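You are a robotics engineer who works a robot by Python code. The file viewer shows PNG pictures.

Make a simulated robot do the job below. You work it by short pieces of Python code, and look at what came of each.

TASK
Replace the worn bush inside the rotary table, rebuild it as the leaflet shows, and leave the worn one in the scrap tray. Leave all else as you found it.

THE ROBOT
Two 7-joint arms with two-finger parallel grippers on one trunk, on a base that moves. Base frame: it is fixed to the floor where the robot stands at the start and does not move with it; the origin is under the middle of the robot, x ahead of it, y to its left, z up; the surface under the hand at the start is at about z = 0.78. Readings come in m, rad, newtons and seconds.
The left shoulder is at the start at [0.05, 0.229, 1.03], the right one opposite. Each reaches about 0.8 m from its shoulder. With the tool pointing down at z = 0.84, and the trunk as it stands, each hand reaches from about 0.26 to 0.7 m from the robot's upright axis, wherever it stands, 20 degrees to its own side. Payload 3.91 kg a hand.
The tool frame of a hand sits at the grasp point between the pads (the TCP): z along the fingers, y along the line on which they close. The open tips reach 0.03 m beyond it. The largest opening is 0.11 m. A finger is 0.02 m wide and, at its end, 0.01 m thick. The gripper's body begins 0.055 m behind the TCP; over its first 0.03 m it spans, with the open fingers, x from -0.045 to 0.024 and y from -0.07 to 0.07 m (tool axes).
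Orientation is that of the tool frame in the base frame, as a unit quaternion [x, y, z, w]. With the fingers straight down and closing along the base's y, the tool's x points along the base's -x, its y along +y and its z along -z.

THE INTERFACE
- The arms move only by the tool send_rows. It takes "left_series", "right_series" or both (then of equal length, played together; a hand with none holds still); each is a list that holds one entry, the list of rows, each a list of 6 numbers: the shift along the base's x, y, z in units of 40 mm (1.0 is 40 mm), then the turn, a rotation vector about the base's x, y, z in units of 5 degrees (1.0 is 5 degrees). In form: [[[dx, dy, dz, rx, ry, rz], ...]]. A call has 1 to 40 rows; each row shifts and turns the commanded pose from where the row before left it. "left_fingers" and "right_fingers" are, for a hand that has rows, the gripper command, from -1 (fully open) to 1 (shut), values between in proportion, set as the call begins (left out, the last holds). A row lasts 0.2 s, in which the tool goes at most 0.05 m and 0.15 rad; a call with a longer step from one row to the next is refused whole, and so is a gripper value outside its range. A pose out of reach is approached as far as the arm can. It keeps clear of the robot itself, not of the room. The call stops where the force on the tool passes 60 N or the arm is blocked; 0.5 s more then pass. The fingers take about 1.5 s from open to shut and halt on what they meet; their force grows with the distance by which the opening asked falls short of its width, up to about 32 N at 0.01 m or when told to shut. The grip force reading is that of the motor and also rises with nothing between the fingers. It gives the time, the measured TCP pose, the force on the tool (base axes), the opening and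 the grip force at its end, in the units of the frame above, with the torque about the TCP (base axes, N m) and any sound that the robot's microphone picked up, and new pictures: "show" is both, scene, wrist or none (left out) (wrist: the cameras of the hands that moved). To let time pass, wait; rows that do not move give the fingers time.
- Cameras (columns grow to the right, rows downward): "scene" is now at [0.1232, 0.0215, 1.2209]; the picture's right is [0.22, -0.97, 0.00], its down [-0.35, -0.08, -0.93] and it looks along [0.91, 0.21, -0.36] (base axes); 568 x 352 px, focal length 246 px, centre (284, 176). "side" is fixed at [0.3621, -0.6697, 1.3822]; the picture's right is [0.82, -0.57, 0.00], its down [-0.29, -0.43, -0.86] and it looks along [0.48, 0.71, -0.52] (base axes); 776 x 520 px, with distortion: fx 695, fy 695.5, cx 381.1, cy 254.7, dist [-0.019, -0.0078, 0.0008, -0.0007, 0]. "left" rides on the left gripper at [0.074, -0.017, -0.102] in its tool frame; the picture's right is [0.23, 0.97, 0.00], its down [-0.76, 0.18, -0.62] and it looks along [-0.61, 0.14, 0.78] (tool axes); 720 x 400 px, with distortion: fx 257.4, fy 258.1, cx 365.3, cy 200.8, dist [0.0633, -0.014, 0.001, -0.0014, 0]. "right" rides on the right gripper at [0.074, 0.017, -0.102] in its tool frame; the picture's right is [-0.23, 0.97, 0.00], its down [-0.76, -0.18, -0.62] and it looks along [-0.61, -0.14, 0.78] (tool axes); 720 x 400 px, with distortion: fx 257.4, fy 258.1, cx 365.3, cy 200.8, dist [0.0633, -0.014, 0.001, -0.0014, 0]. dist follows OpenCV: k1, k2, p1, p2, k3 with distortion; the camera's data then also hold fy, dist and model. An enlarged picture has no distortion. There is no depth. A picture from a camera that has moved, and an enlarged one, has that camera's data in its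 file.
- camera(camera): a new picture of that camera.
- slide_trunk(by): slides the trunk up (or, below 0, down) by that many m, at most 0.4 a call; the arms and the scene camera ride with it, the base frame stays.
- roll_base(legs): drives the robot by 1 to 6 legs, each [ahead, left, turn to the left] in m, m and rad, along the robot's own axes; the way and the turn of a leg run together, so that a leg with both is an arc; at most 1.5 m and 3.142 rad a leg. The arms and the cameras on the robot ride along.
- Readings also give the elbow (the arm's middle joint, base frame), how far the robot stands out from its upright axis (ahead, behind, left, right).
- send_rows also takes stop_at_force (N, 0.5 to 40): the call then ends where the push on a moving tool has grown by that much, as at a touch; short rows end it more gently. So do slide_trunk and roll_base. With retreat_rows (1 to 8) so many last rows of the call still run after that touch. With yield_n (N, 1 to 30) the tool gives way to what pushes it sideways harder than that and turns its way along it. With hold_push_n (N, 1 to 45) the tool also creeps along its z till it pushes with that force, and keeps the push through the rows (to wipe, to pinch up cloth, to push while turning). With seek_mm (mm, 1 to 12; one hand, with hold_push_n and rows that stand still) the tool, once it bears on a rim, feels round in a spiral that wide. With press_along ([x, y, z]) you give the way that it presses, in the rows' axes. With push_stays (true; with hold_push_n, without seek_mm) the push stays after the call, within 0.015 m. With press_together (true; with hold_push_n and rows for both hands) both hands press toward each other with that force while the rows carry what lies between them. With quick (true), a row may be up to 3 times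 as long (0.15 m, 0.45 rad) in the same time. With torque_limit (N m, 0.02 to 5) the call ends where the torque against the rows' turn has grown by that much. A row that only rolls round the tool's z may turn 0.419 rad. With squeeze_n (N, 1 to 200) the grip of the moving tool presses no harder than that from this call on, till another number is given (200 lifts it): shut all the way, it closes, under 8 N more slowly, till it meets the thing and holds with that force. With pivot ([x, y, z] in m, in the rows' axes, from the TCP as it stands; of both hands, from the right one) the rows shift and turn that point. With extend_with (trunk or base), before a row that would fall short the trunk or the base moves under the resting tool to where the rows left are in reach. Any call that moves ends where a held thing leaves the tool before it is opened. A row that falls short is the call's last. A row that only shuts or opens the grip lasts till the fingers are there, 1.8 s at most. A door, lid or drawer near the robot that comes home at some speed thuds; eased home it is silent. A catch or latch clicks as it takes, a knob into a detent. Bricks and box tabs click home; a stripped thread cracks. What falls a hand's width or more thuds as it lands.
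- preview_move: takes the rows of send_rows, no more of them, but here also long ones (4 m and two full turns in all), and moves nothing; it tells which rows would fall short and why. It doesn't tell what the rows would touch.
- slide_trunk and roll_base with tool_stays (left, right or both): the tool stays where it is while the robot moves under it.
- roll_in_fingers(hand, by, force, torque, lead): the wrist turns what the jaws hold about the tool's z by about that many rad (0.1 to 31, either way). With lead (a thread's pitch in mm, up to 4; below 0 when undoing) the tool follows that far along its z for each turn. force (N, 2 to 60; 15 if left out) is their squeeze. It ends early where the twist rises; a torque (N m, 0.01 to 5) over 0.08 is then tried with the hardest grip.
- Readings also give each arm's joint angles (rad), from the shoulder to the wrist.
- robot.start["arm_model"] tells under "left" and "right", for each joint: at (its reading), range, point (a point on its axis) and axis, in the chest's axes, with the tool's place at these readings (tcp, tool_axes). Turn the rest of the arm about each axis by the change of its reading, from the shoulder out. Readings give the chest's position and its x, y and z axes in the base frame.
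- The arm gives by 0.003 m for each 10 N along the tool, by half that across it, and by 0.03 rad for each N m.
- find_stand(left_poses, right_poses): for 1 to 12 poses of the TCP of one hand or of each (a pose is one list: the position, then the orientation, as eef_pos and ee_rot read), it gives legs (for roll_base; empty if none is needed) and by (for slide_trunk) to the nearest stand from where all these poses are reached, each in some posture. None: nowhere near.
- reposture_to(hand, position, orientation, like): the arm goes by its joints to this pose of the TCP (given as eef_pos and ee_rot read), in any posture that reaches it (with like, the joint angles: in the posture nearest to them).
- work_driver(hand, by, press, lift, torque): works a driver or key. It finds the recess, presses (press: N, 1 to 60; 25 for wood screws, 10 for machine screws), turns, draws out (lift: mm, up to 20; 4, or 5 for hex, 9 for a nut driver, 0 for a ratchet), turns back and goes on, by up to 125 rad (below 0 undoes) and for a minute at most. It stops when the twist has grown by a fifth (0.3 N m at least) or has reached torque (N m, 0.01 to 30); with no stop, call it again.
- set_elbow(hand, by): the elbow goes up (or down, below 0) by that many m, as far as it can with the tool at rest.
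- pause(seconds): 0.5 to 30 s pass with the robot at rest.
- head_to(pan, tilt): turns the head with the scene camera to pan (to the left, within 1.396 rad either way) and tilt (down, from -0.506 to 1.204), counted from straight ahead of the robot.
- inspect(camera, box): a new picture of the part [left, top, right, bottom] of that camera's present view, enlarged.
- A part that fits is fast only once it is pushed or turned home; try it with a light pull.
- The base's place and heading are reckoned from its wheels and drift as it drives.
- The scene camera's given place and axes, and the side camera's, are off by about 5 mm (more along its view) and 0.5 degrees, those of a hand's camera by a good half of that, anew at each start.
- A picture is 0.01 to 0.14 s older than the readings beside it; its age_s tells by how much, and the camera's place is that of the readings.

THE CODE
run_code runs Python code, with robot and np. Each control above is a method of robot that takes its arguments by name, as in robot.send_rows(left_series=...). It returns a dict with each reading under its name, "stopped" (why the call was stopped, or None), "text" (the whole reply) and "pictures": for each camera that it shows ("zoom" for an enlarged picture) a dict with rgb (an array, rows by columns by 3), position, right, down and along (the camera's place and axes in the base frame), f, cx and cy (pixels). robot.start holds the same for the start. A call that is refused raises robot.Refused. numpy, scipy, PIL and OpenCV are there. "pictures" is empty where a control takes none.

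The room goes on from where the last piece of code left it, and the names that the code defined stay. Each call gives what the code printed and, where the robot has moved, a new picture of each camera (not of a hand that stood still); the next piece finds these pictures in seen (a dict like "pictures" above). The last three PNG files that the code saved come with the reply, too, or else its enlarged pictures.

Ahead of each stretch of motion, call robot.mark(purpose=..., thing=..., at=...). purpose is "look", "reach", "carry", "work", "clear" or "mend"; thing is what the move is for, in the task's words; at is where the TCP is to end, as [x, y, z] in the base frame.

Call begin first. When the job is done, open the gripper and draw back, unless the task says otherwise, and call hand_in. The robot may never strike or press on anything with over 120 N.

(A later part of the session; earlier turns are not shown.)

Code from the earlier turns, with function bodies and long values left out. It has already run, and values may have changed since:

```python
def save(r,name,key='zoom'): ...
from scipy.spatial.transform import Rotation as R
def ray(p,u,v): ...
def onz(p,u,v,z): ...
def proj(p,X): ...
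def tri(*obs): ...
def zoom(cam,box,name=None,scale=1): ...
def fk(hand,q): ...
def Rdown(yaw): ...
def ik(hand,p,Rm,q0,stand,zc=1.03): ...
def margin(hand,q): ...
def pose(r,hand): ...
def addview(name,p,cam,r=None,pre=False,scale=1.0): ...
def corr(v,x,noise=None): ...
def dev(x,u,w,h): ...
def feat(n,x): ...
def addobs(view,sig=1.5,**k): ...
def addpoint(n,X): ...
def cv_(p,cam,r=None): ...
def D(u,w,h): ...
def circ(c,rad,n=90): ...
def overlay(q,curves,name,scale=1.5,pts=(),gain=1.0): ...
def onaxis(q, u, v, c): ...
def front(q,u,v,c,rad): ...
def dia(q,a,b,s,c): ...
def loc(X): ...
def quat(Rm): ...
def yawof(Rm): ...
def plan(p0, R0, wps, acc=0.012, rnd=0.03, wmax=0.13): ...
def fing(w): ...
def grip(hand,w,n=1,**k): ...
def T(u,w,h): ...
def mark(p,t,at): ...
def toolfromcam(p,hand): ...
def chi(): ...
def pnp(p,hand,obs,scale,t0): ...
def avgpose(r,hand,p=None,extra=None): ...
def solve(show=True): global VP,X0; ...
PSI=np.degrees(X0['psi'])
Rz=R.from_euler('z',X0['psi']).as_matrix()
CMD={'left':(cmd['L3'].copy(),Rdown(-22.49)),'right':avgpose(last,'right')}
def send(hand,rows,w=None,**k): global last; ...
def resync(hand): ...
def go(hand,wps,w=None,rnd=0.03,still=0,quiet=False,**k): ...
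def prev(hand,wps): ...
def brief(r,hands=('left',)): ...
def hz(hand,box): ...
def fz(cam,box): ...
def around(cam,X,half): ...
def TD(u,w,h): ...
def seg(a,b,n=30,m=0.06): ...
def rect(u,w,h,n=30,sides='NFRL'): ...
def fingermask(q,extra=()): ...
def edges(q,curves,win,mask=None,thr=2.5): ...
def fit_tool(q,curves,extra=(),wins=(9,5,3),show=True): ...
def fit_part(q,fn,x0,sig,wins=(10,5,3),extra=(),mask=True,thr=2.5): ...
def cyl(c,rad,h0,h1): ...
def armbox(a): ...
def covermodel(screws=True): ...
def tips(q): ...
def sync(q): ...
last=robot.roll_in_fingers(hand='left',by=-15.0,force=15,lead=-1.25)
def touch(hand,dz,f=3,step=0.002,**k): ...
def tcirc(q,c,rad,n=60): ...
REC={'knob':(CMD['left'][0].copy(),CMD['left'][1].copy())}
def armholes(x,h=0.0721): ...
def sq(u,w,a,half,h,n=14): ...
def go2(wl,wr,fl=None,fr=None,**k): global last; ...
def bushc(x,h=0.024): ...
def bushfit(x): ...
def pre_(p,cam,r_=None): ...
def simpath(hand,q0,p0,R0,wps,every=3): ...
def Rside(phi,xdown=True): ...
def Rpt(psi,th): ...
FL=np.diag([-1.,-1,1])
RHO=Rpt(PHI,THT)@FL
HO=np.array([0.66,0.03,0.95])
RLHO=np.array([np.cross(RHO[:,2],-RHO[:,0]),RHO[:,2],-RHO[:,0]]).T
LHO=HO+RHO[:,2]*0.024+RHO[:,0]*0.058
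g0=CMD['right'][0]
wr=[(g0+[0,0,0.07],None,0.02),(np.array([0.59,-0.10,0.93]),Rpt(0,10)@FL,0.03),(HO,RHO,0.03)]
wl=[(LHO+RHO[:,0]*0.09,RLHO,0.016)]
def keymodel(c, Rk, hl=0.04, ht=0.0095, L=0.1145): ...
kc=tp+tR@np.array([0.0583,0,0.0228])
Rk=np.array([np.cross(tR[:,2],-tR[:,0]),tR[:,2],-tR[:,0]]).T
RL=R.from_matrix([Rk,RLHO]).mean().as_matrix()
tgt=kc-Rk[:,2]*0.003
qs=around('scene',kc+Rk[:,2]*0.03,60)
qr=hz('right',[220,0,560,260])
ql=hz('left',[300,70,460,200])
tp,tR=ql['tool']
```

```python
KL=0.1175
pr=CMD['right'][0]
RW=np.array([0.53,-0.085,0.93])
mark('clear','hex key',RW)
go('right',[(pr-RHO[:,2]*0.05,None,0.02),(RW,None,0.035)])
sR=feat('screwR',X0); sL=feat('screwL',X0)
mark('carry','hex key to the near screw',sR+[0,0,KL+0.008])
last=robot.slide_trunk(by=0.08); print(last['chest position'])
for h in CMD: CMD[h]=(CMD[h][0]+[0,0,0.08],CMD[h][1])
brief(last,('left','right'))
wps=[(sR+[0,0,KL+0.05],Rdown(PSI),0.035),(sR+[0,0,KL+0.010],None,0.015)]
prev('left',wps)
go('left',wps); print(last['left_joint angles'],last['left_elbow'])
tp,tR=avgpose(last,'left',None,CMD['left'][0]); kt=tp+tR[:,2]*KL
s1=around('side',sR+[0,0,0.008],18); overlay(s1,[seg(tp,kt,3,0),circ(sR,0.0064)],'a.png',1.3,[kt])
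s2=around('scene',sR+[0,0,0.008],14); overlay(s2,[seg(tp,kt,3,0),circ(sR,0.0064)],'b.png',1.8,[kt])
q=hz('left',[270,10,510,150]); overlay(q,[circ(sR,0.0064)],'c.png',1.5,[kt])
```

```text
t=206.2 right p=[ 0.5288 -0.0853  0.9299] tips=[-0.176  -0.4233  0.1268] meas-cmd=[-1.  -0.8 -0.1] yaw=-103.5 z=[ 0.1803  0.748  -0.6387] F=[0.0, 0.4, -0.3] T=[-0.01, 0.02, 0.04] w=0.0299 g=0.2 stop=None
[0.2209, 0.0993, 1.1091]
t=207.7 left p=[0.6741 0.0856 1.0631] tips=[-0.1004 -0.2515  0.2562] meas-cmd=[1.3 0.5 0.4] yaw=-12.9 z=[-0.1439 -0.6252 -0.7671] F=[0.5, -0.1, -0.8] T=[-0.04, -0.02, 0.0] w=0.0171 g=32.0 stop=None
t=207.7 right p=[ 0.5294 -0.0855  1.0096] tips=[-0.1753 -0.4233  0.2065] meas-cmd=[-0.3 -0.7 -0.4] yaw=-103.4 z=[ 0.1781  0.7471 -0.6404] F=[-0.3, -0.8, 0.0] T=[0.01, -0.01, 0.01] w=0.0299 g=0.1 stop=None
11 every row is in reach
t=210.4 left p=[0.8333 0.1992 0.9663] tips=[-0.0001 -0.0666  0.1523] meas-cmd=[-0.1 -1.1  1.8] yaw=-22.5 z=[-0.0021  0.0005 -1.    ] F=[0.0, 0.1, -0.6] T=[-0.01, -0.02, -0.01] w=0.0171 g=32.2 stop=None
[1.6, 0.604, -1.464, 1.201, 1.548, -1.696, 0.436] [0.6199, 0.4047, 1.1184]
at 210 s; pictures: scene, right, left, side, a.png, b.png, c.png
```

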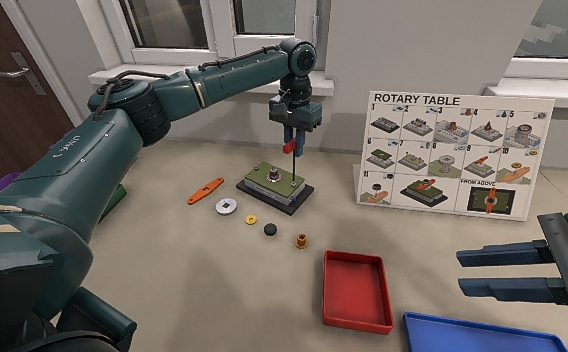

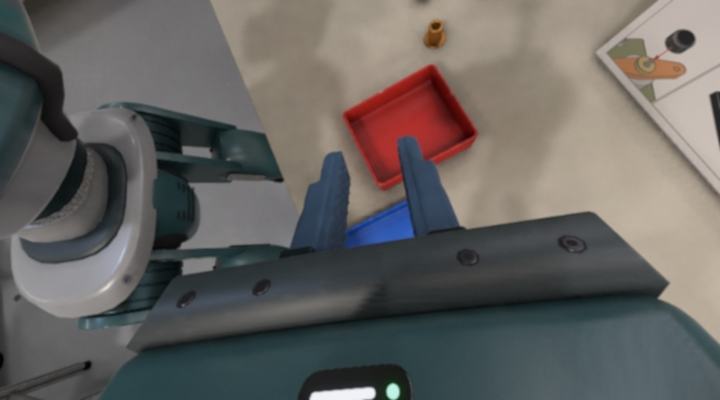

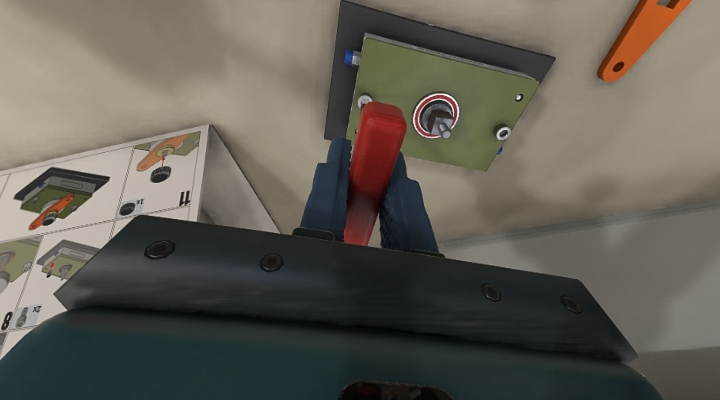

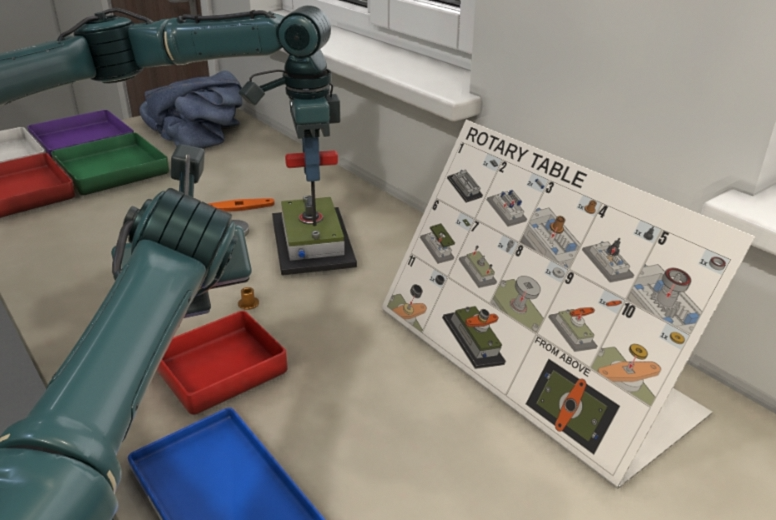

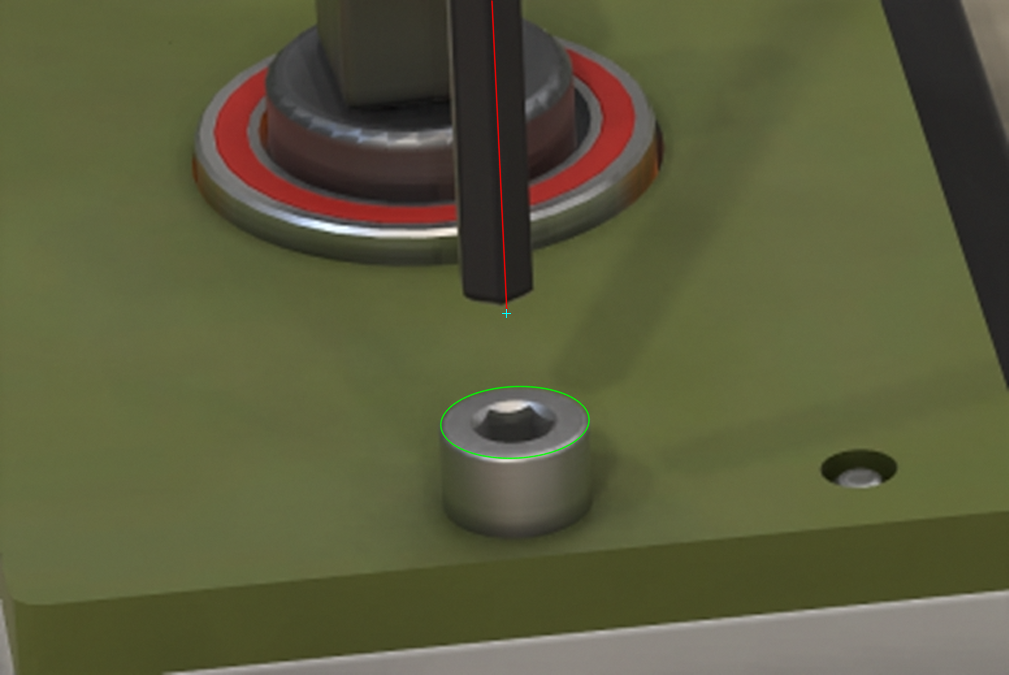

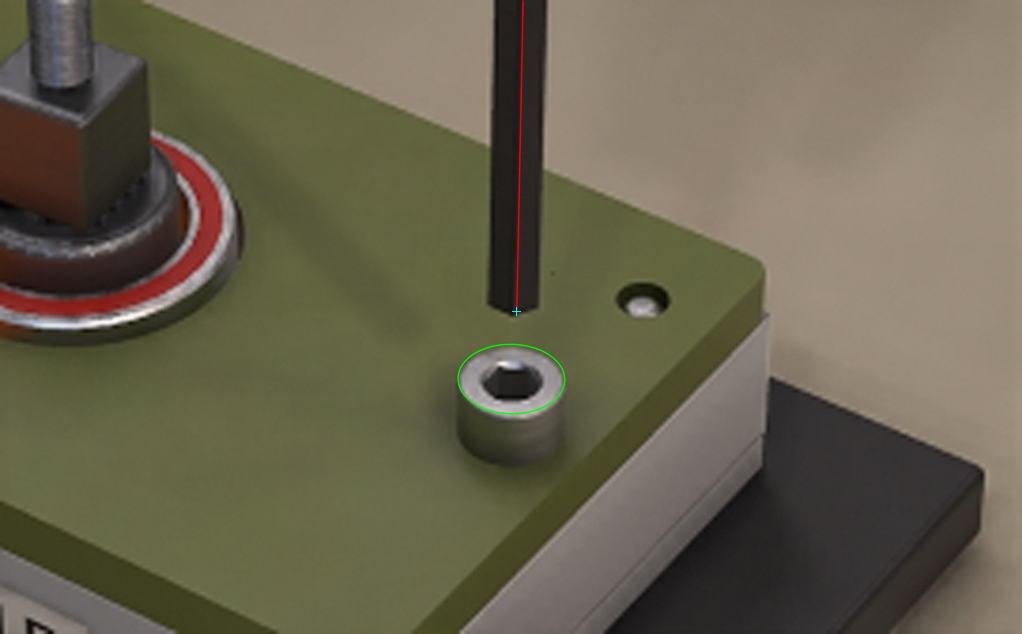

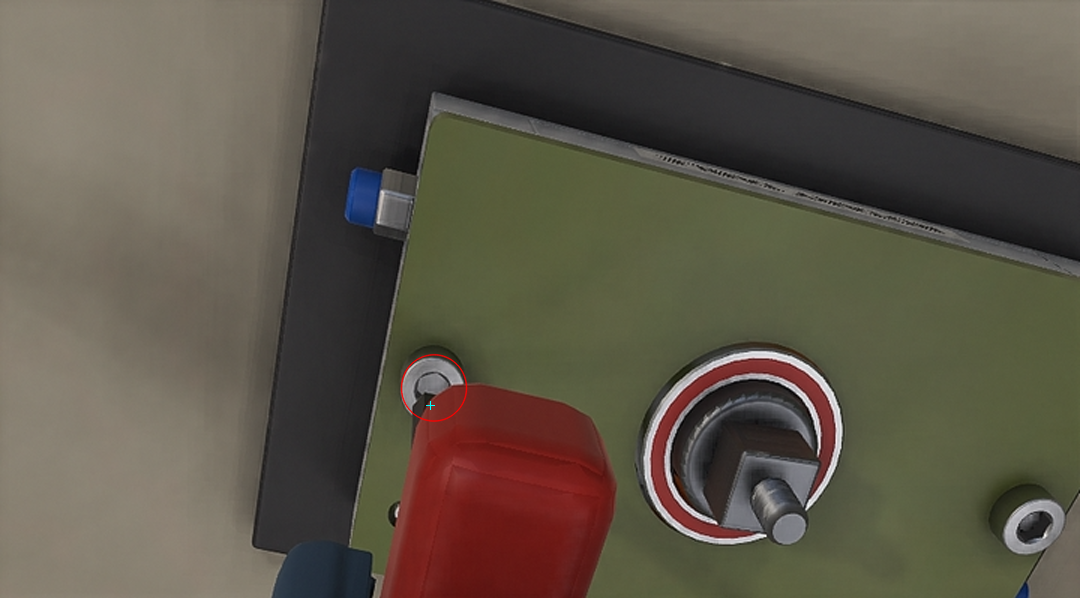

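```python
A,e1=tri((s1,498/1.3,290/1.3),(s2,513/1.8,304/1.8)); B,e2=tri((s1,514.5/1.3,422/1.3),(s2,511.5/1.8,381/1.8))
print(e1,e2,Rz.T@(A-B)*1e3,'screw vs model',Rz.T@(B-sR)*1e3)
d=A-B
print('tip in tool',tR.T@(sR+d-tp))
go('left',[(CMD['left'][0]-d+[0,0,0.005],None,0.006)])
s1=around('side',sR+[0,0,0.008],18); overlay(s1,[seg(sR,sR+[0,0,0.03],3,0),circ(sR,0.0064)],'a.png',1.0,[sR+[0,0,0.005]])
s2=around('scene',sR+[0,0,0.008],14); overlay(s2,[seg(sR,sR+[0,0,0.03],3,0),circ(sR,0.0064)],'b.png',1.4,[sR+[0,0,0.005]])
```

```text
[0.3, 0.3] [0.1, 0.1] [-1.0005 -0.6401 13.2601] screw vs model [-0.1434 -0.1616 -0.0093]
tip in tool [0.0007 0.0001 0.1154]
t=211.2 left p=[0.8348 0.1993 0.9577] tips=[ 0.0012 -0.066   0.1438] meas-cmd=[ 0.2 -1.1  1.5] yaw=-22.5 z=[-0.0007  0.0002 -1.    ] F=[-0.1, 1.0, -0.9] T=[0.0, 0.0, 0.01] w=0.0171 g=31.7 stop=None
at 211 s; pictures: scene, left, side, a.png, b.png
```

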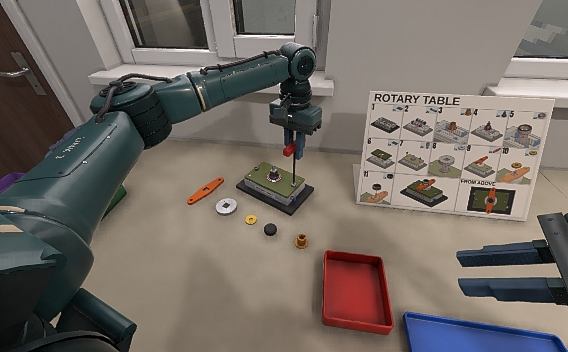

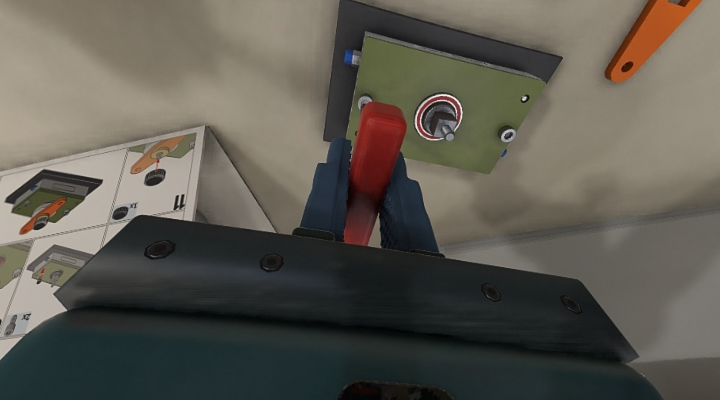

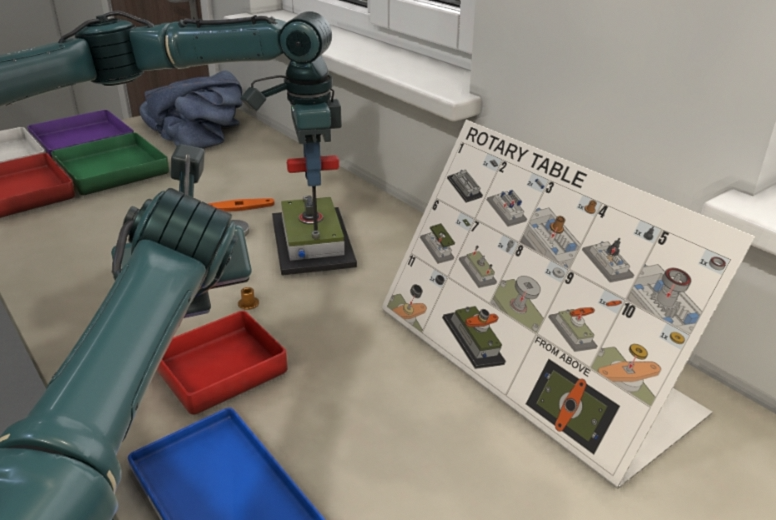

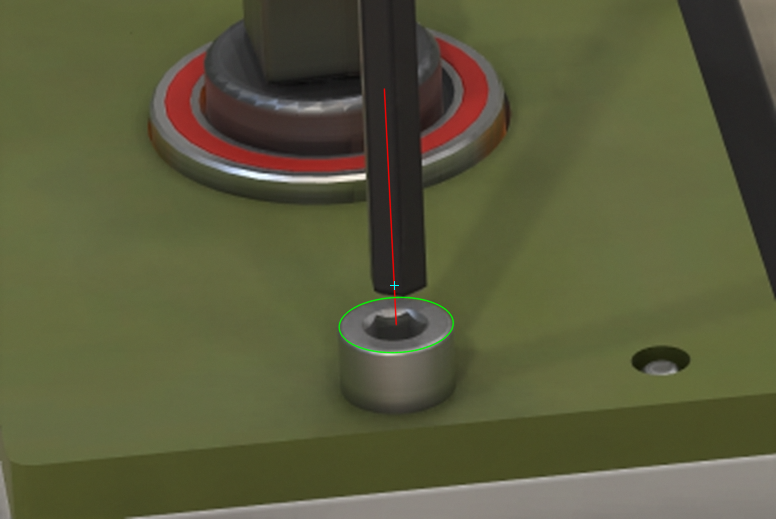

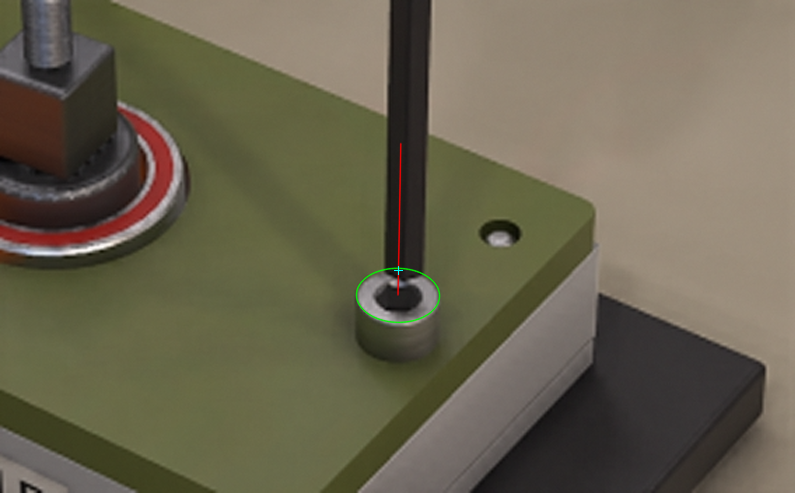

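```python
KL=0.1155
mark('work','undo the near screw',CMD['left'][0])
last=robot.work_driver(hand='left',by=-25,press=10,lift=5); resync('left'); brief(last); print(last['left_joint angles'],last['left_elbow'])
s1=around('side',sR+[0,0,0.008],18); overlay(s1,[circ(sR+[0,0,h],0.0064) for h in(0,0.005,0.01)],'a.png',1.2)
s2=around('scene',sR+[0,0,0.008],14); overlay(s2,[circ(sR,0.0064)],'b.png',1.4)
```

```text
t=271.8 left p=[0.8346 0.202  0.9553] tips=[ 0.0001 -0.0638  0.1414] meas-cmd=[0. 0. 0.] yaw=98.0 z=[-0.0014 -0.0094 -1.    ] F=[-0.1, 0.6, -0.7] T=[0.0, 0.01, -0.02] w=0.0171 g=32.2 stop=None
  >> turned: -11.554
[1.244, 0.475, -0.805, 1.199, 1.044, -1.99, 2.438] [0.6161, 0.3718, 1.0293]
at 272 s; pictures: scene, left, side, a.png, b.png
```

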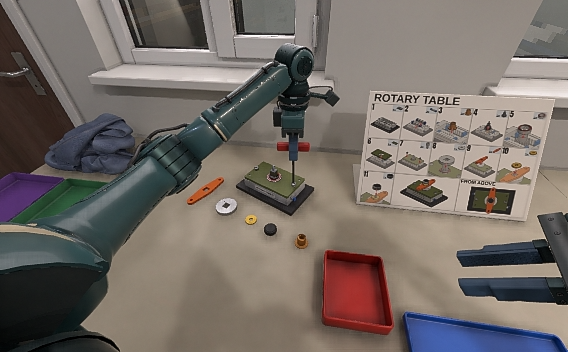

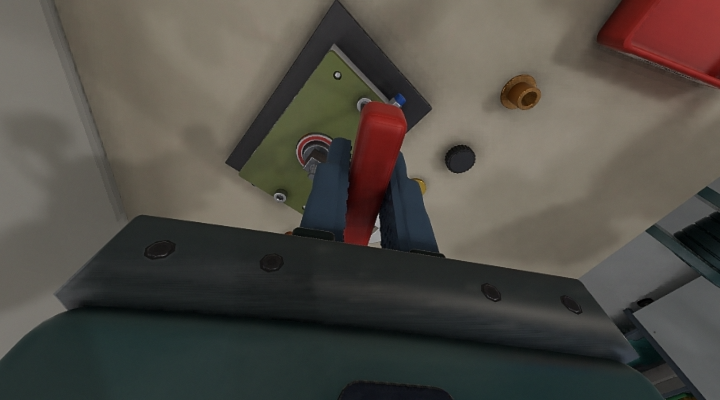

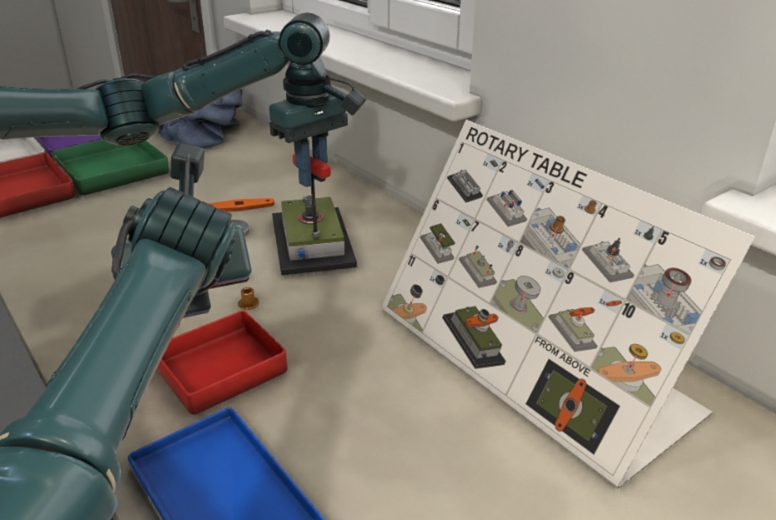

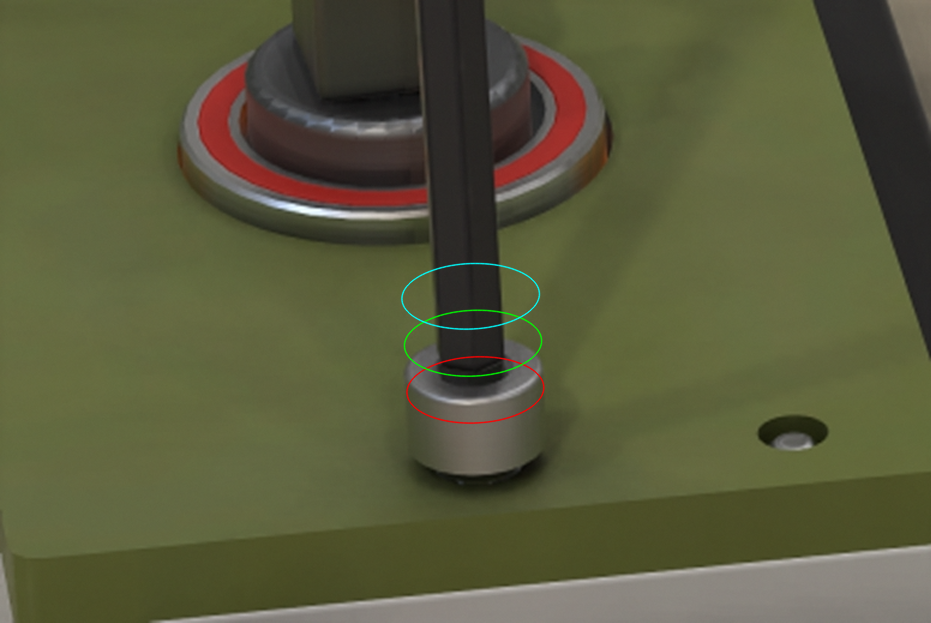

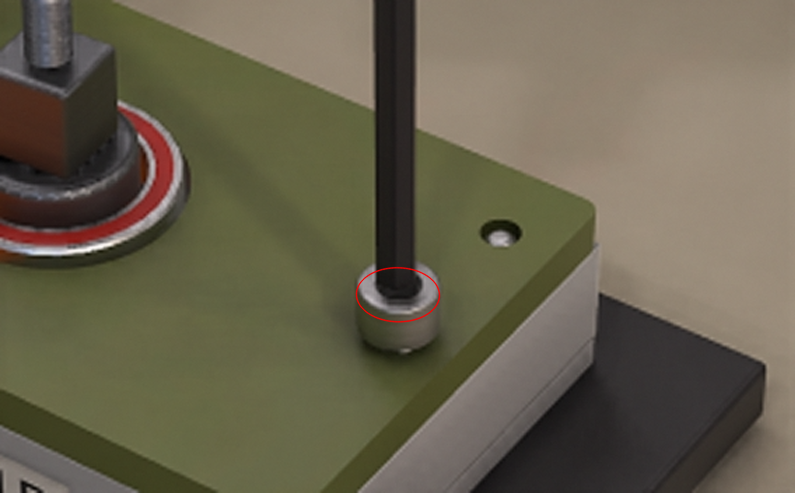

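```python
KT=np.array([0.0005,0.0001,0.1155])
def reaim(s,rise,gap=0.004):
    # upright again, tip 'gap' over the head; the tip is now taken to be on the screw's axis
    p,Rm=CMD['left']; tip=p+Rm@KT; Rn=Rdown(yawof(Rm)); want=np.array([tip[0],tip[1],s[2]+rise+gap])
    print('tip off axis',Rz.T@(tip-s)*1e3)
    want[:2]=0.5*(want[:2]+s[:2])
    go('left',[(want-Rn@KT,Rn,0.006)],quiet=True)
def look_screw(s,rise):
    s1=around('side',s+[0,0,0.008],18); overlay(s1,[circ(s+[0,0,h],0.0064) for h in(0,0.005,0.01)],'a.png',1.2)
    s2=around('scene',s+[0,0,0.008],14); overlay(s2,[circ(s+[0,0,rise],0.0064)],'b.png',1.4); return s1,s2
reaim(sR,0.0022)
last=robot.work_driver(hand='left',by=-25,press=10,lift=5); resync('left'); brief(last); print(last['left_joint angles'],last['left_elbow'])
s1,s2=look_screw(sR,0.0045)
```

```text
tip off axis [0.444  0.4183 2.8257]
t=327.9 left p=[0.8331 0.2009 0.9584] tips=[-0.0008 -0.0651  0.1445] meas-cmd=[0. 0. 0.] yaw=89.3 z=[ 0.0027 -0.     -1.    ] F=[-0.5, -1.3, -0.8] T=[0.0, -0.03, -0.03] w=0.0171 g=32.1 stop=None
  >> turned: -9.495
[1.239, 0.473, -0.806, 1.206, 1.033, -1.99, 2.292] [0.6192, 0.375, 1.0369]
at 328 s; pictures: scene, left, side, a.png, b.png
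```

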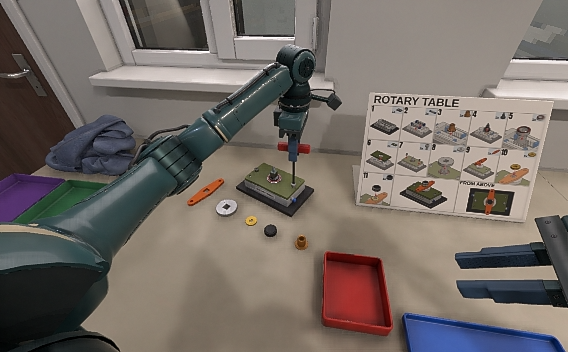

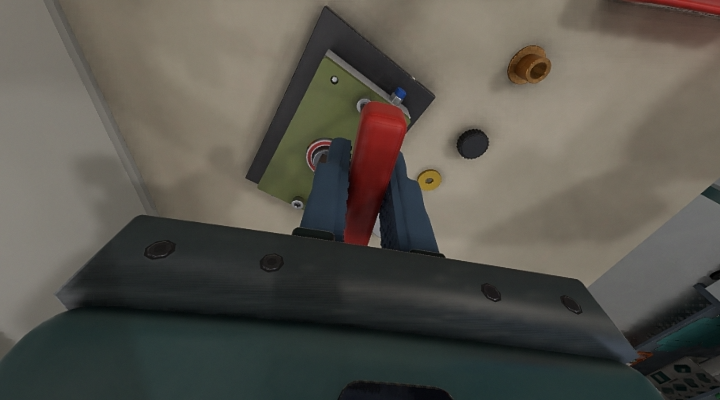

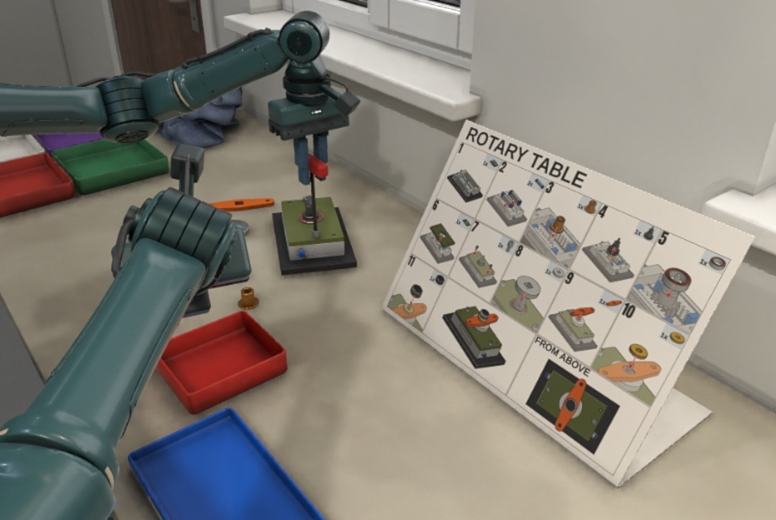

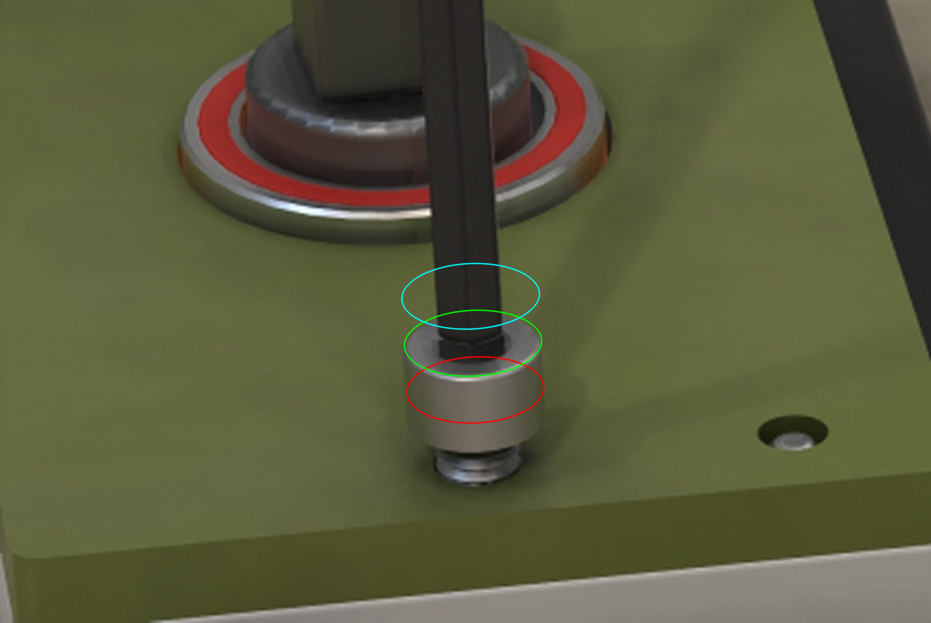

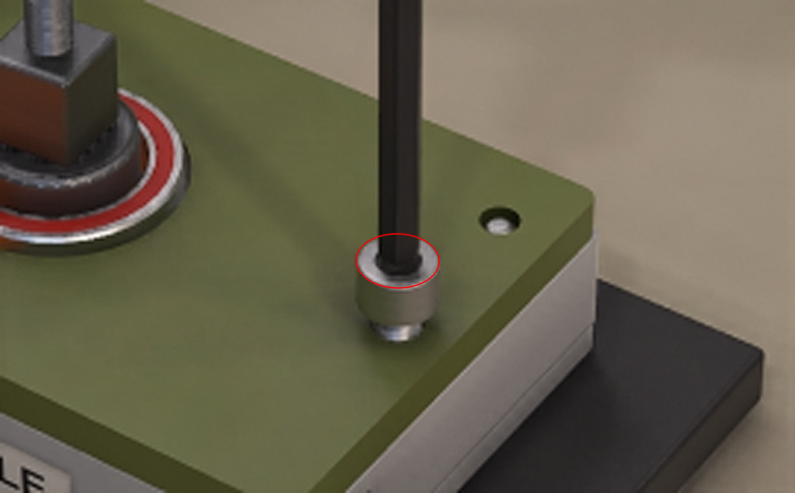

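```python
reaim(sR,0.0046)
last=robot.work_driver(hand='left',by=-25,press=10,lift=5); resync('left'); brief(last); print(last['left_joint angles'],last['left_elbow'])
s1,s2=look_screw(sR,0.0065)
```

```text
tip off axis [-0.5126  0.005   5.8926]
t=378.5 left p=[0.832  0.201  0.9626] tips=[-0.0018 -0.0655  0.1487] meas-cmd=[0. 0. 0.] yaw=87.6 z=[ 0.0044 -0.0048 -1.    ] F=[-0.3, 0.7, 0.1] T=[0.0, -0.02, 0.02] w=0.0171 g=31.7 stop=None
  >> turned: -10.367
[1.248, 0.49, -0.834, 1.216, 1.063, -1.974, 2.272] [0.6135, 0.3794, 1.0424]
at 379 s; pictures: scene, left, side, a.png, b.png
```

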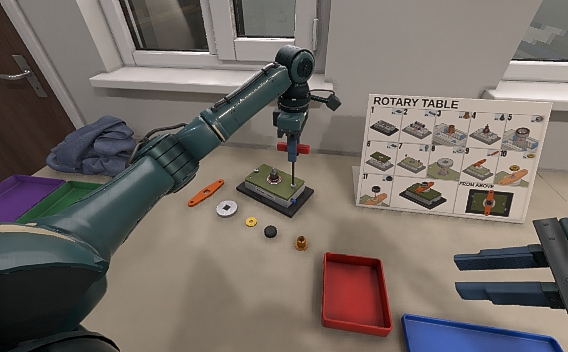

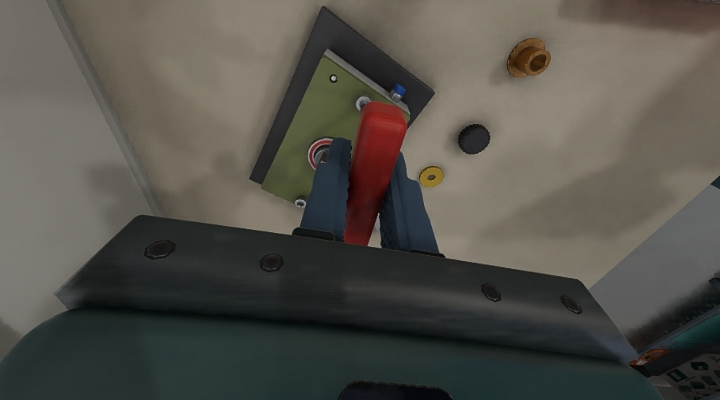

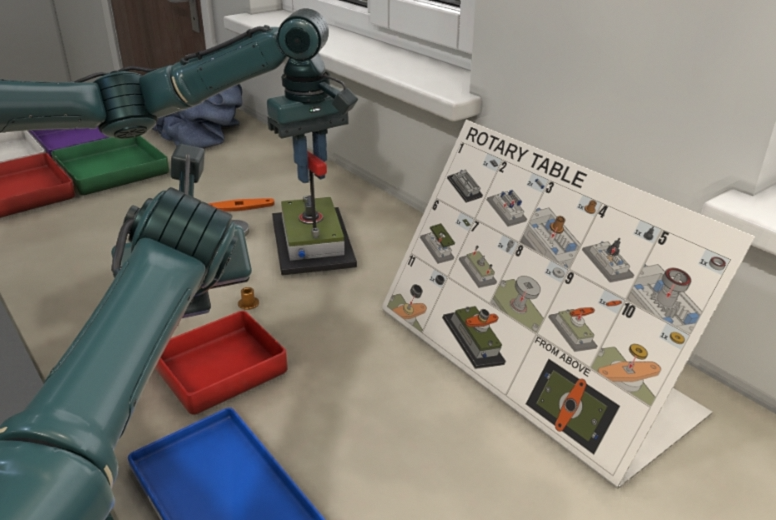

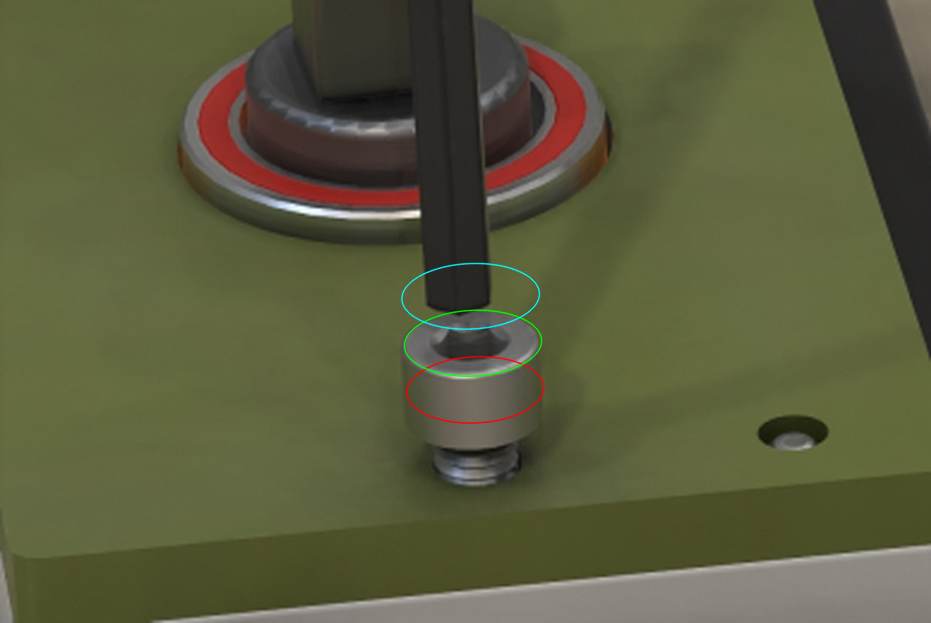

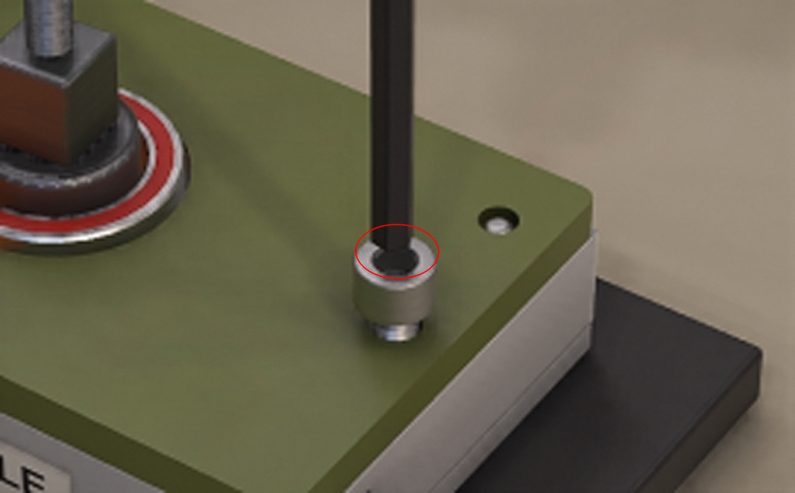

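```python
p0=CMD['left'][0]; Rn=Rdown(PSI)
wps=[(p0+[0,0,0.042],Rdown(60),0.02),(sL+[0,0,0.052]-Rn@KT,Rdown(PSI+15),0.03),(sL+[0,0,0.006]-Rn@KT,Rn,0.015)]
prev('left',wps)
mark('carry','hex key to the far screw',sL+[0,0,0.006]-Rn@KT)
go('left',wps,rnd=0.02); print(last['left_joint angles'],last['left_elbow'])
def look_tip(s,gap):
    s1=around('side',s+[0,0,0.008],18); overlay(s1,[seg(s,s+[0,0,0.03],3,0),circ(s,0.0064)],'a.png',1.3,[s+[0,0,gap]])
    s2=around('scene',s+[0,0,0.008],14); overlay(s2,[seg(s,s+[0,0,0.03],3,0),circ(s,0.0064)],'b.png',1.8,[s+[0,0,gap]]); return s1,s2
s1,s2=look_tip(sL,0.006)
```

```text
18 every row is in reach
t=382.5 left p=[0.8868 0.3209 0.9578] tips=[0.0027 0.0664 0.1439] meas-cmd=[ 2.2  0.9 -0.7] yaw=-22.4 z=[ 0.002   0.0032 -1.    ] F=[0.6, 0.2, -0.6] T=[0.0, 0.0, -0.01] w=0.0171 g=32.0 stop=None
[1.504, 0.686, -1.295, 0.915, 1.382, -1.723, 0.049] [0.6087, 0.4307, 1.1037]
at 383 s; pictures: scene, left, side, a.png, b.png
```

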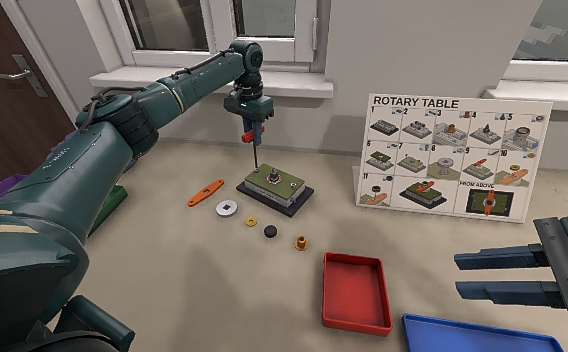

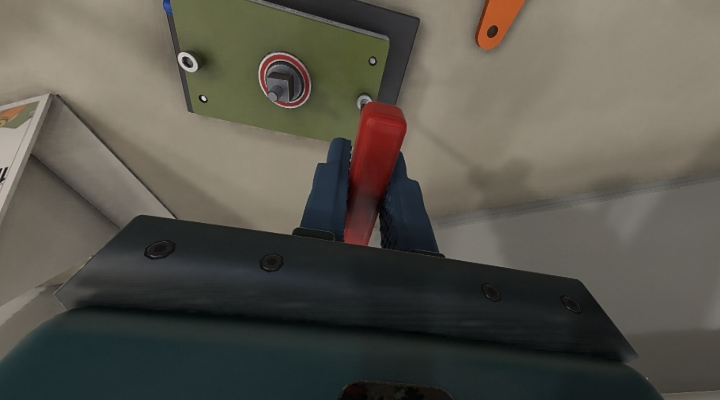

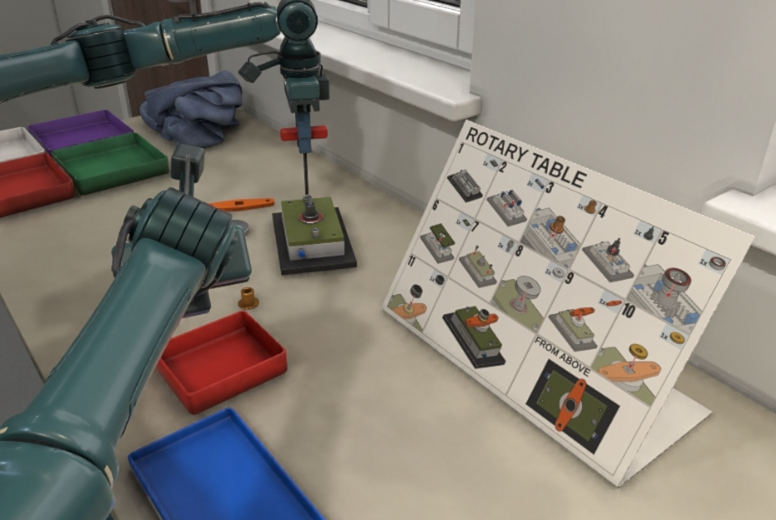

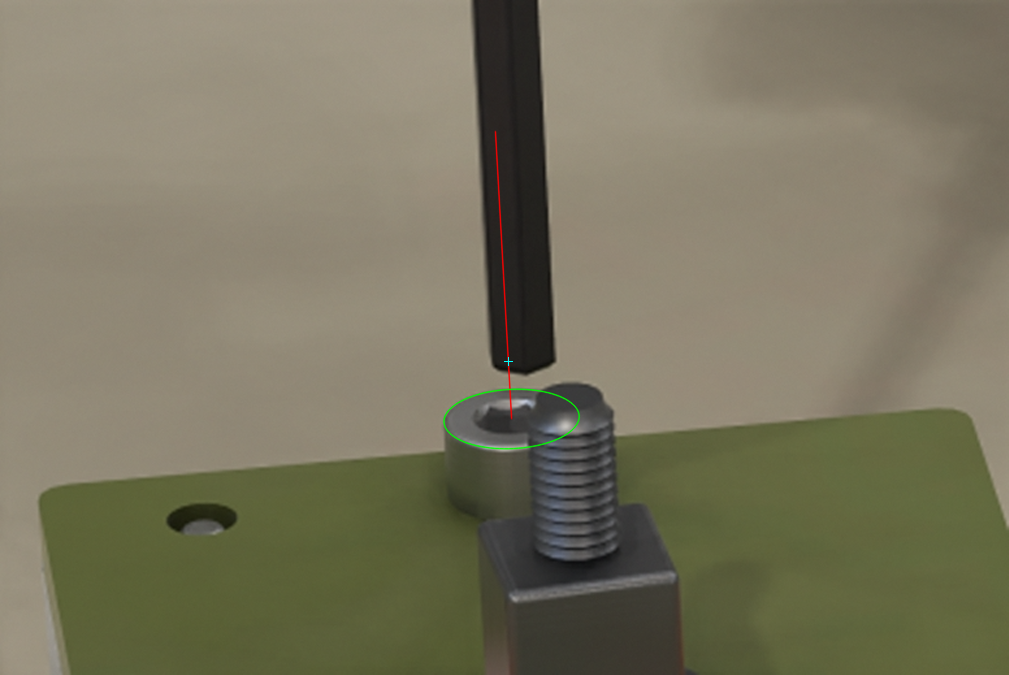

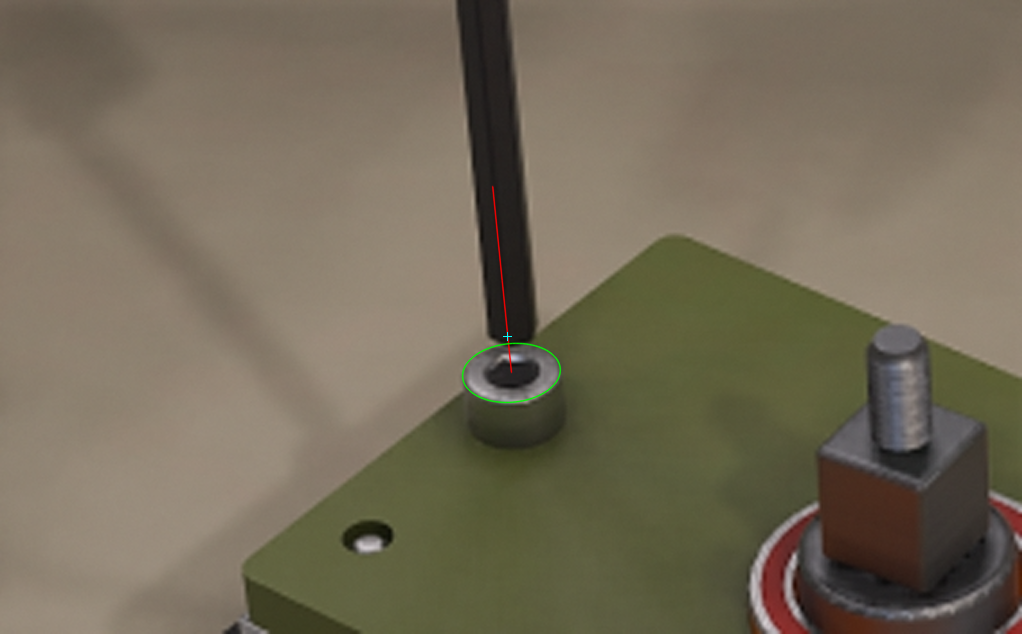

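```python
A,e1=tri((s1,523.5/1.3,362/1.3),(s2,512/1.8,332/1.8)); d=A-sL; print(e1,Rz.T@d*1e3)
go('left',[(CMD['left'][0]-d*[0.8,0.8,1]+[0,0,0.0045],None,0.006)],quiet=True)
mark('work','undo the far screw',CMD['left'][0])
last=robot.work_driver(hand='left',by=-27,press=10,lift=5); resync('left'); brief(last); print(last['left_joint angles'],last['left_elbow'])
s1,s2=look_screw(sL,0.0022)
```

```text
[0.1, 0.1] [1.4158 0.4134 5.61  ]
t=445.0 left p=[0.8837 0.3222 0.9554] tips=[-0.0005  0.0665  0.1415] meas-cmd=[0. 0. 0.] yaw=122.8 z=[ 0.0067  0.0031 -1.    ] F=[-0.6, 0.3, 0.3] T=[-0.01, -0.04, 0.01] w=0.0171 g=32.4 stop=None
  >> turned: -14.556
[1.178, 0.45, -0.361, 0.941, 0.565, -2.03, 2.375] [0.61, 0.3721, 1.0266]
at 445 s; pictures: scene, left, side, a.png, b.png
```

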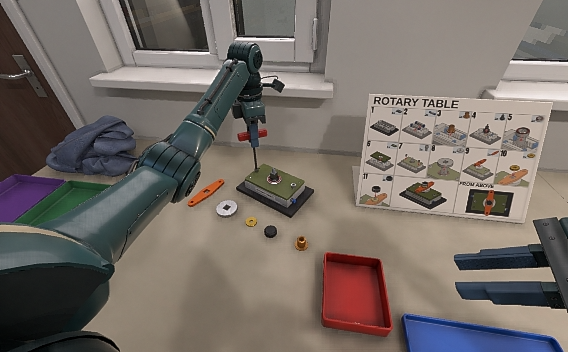

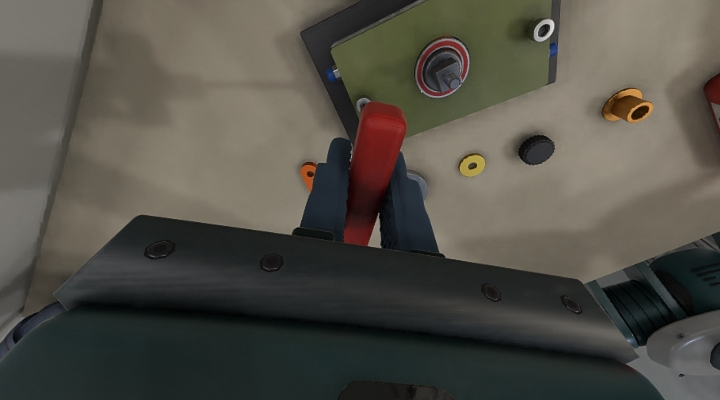

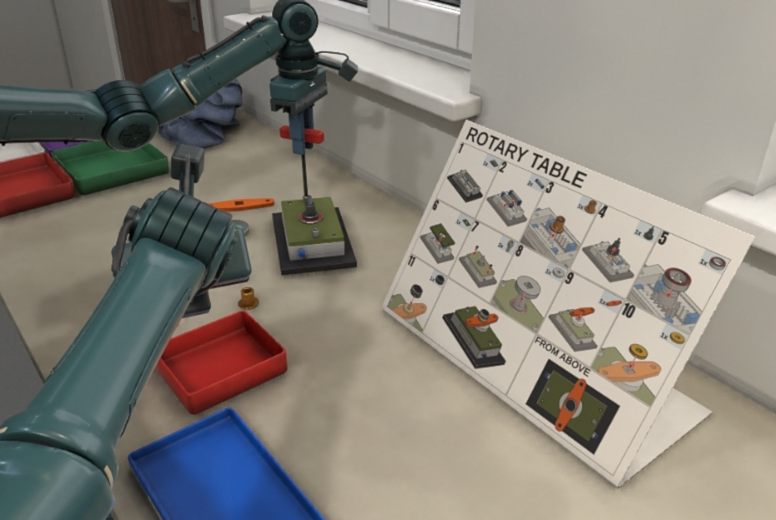

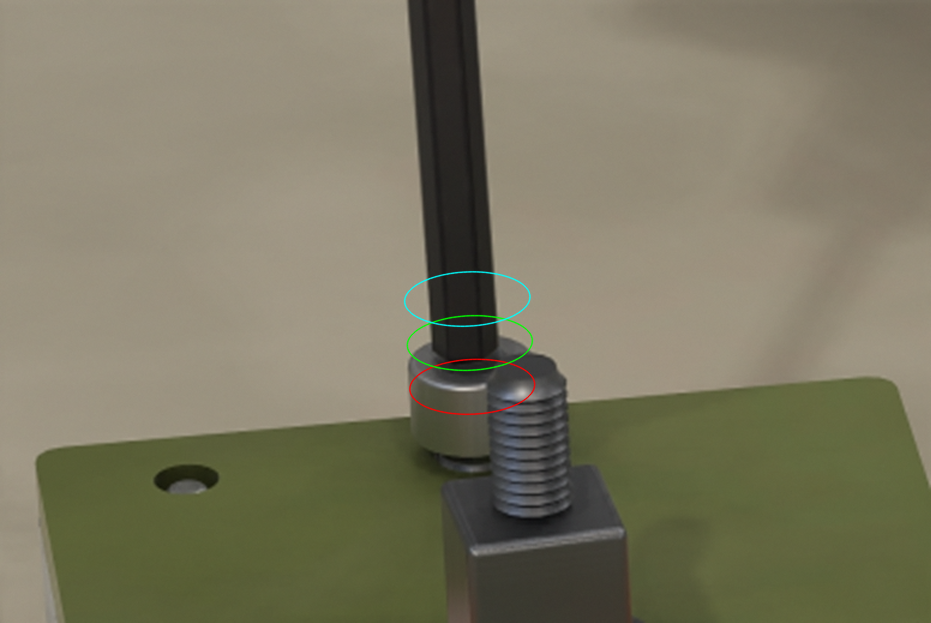

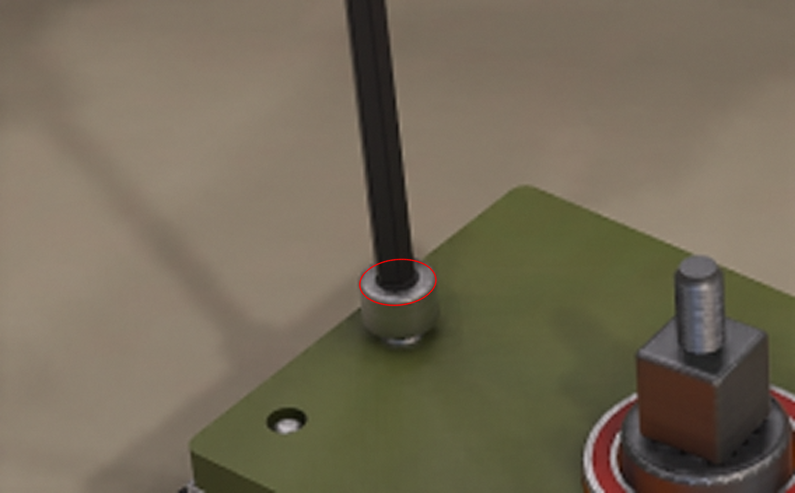

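```python
reaim(sL,0.0029,0.0045)
last=robot.set_elbow(hand='left',by=0.1); brief(last)
last=robot.work_driver(hand='left',by=-14,press=10,lift=5); resync('left'); brief(last); print(last['left_joint angles'],last['left_elbow'])
s1,s2=look_screw(sL,0.005)
```

```text
tip off axis [0.3054 1.0765 2.9516]
t=447.6 left p=[0.8843 0.3217 0.9607] tips=[0.     0.0661 0.1468] meas-cmd=[ 0.3 -0.3  0.9] yaw=122.8 z=[-0.0023 -0.0002 -1.    ] F=[-0.2, -0.3, -0.5] T=[-0.03, -0.01, -0.01] w=0.0171 g=31.8 stop=None
t=499.8 left p=[0.884  0.3233 0.9574] tips=[-0.0007  0.0673  0.1435] meas-cmd=[0. 0. 0.] yaw=119.3 z=[ 0.0024 -0.0061 -1.    ] F=[0.1, 0.7, -1.6] T=[-0.1, -0.06, -0.01] w=0.0171 g=32.3 stop=None
  >> turned: -10.856
[1.319, 0.613, -0.822, 0.927, 1.025, -1.892, 2.459] [0.6074, 0.4181, 1.0605]
at 500 s; pictures: scene, left, side, a.png, b.png
```

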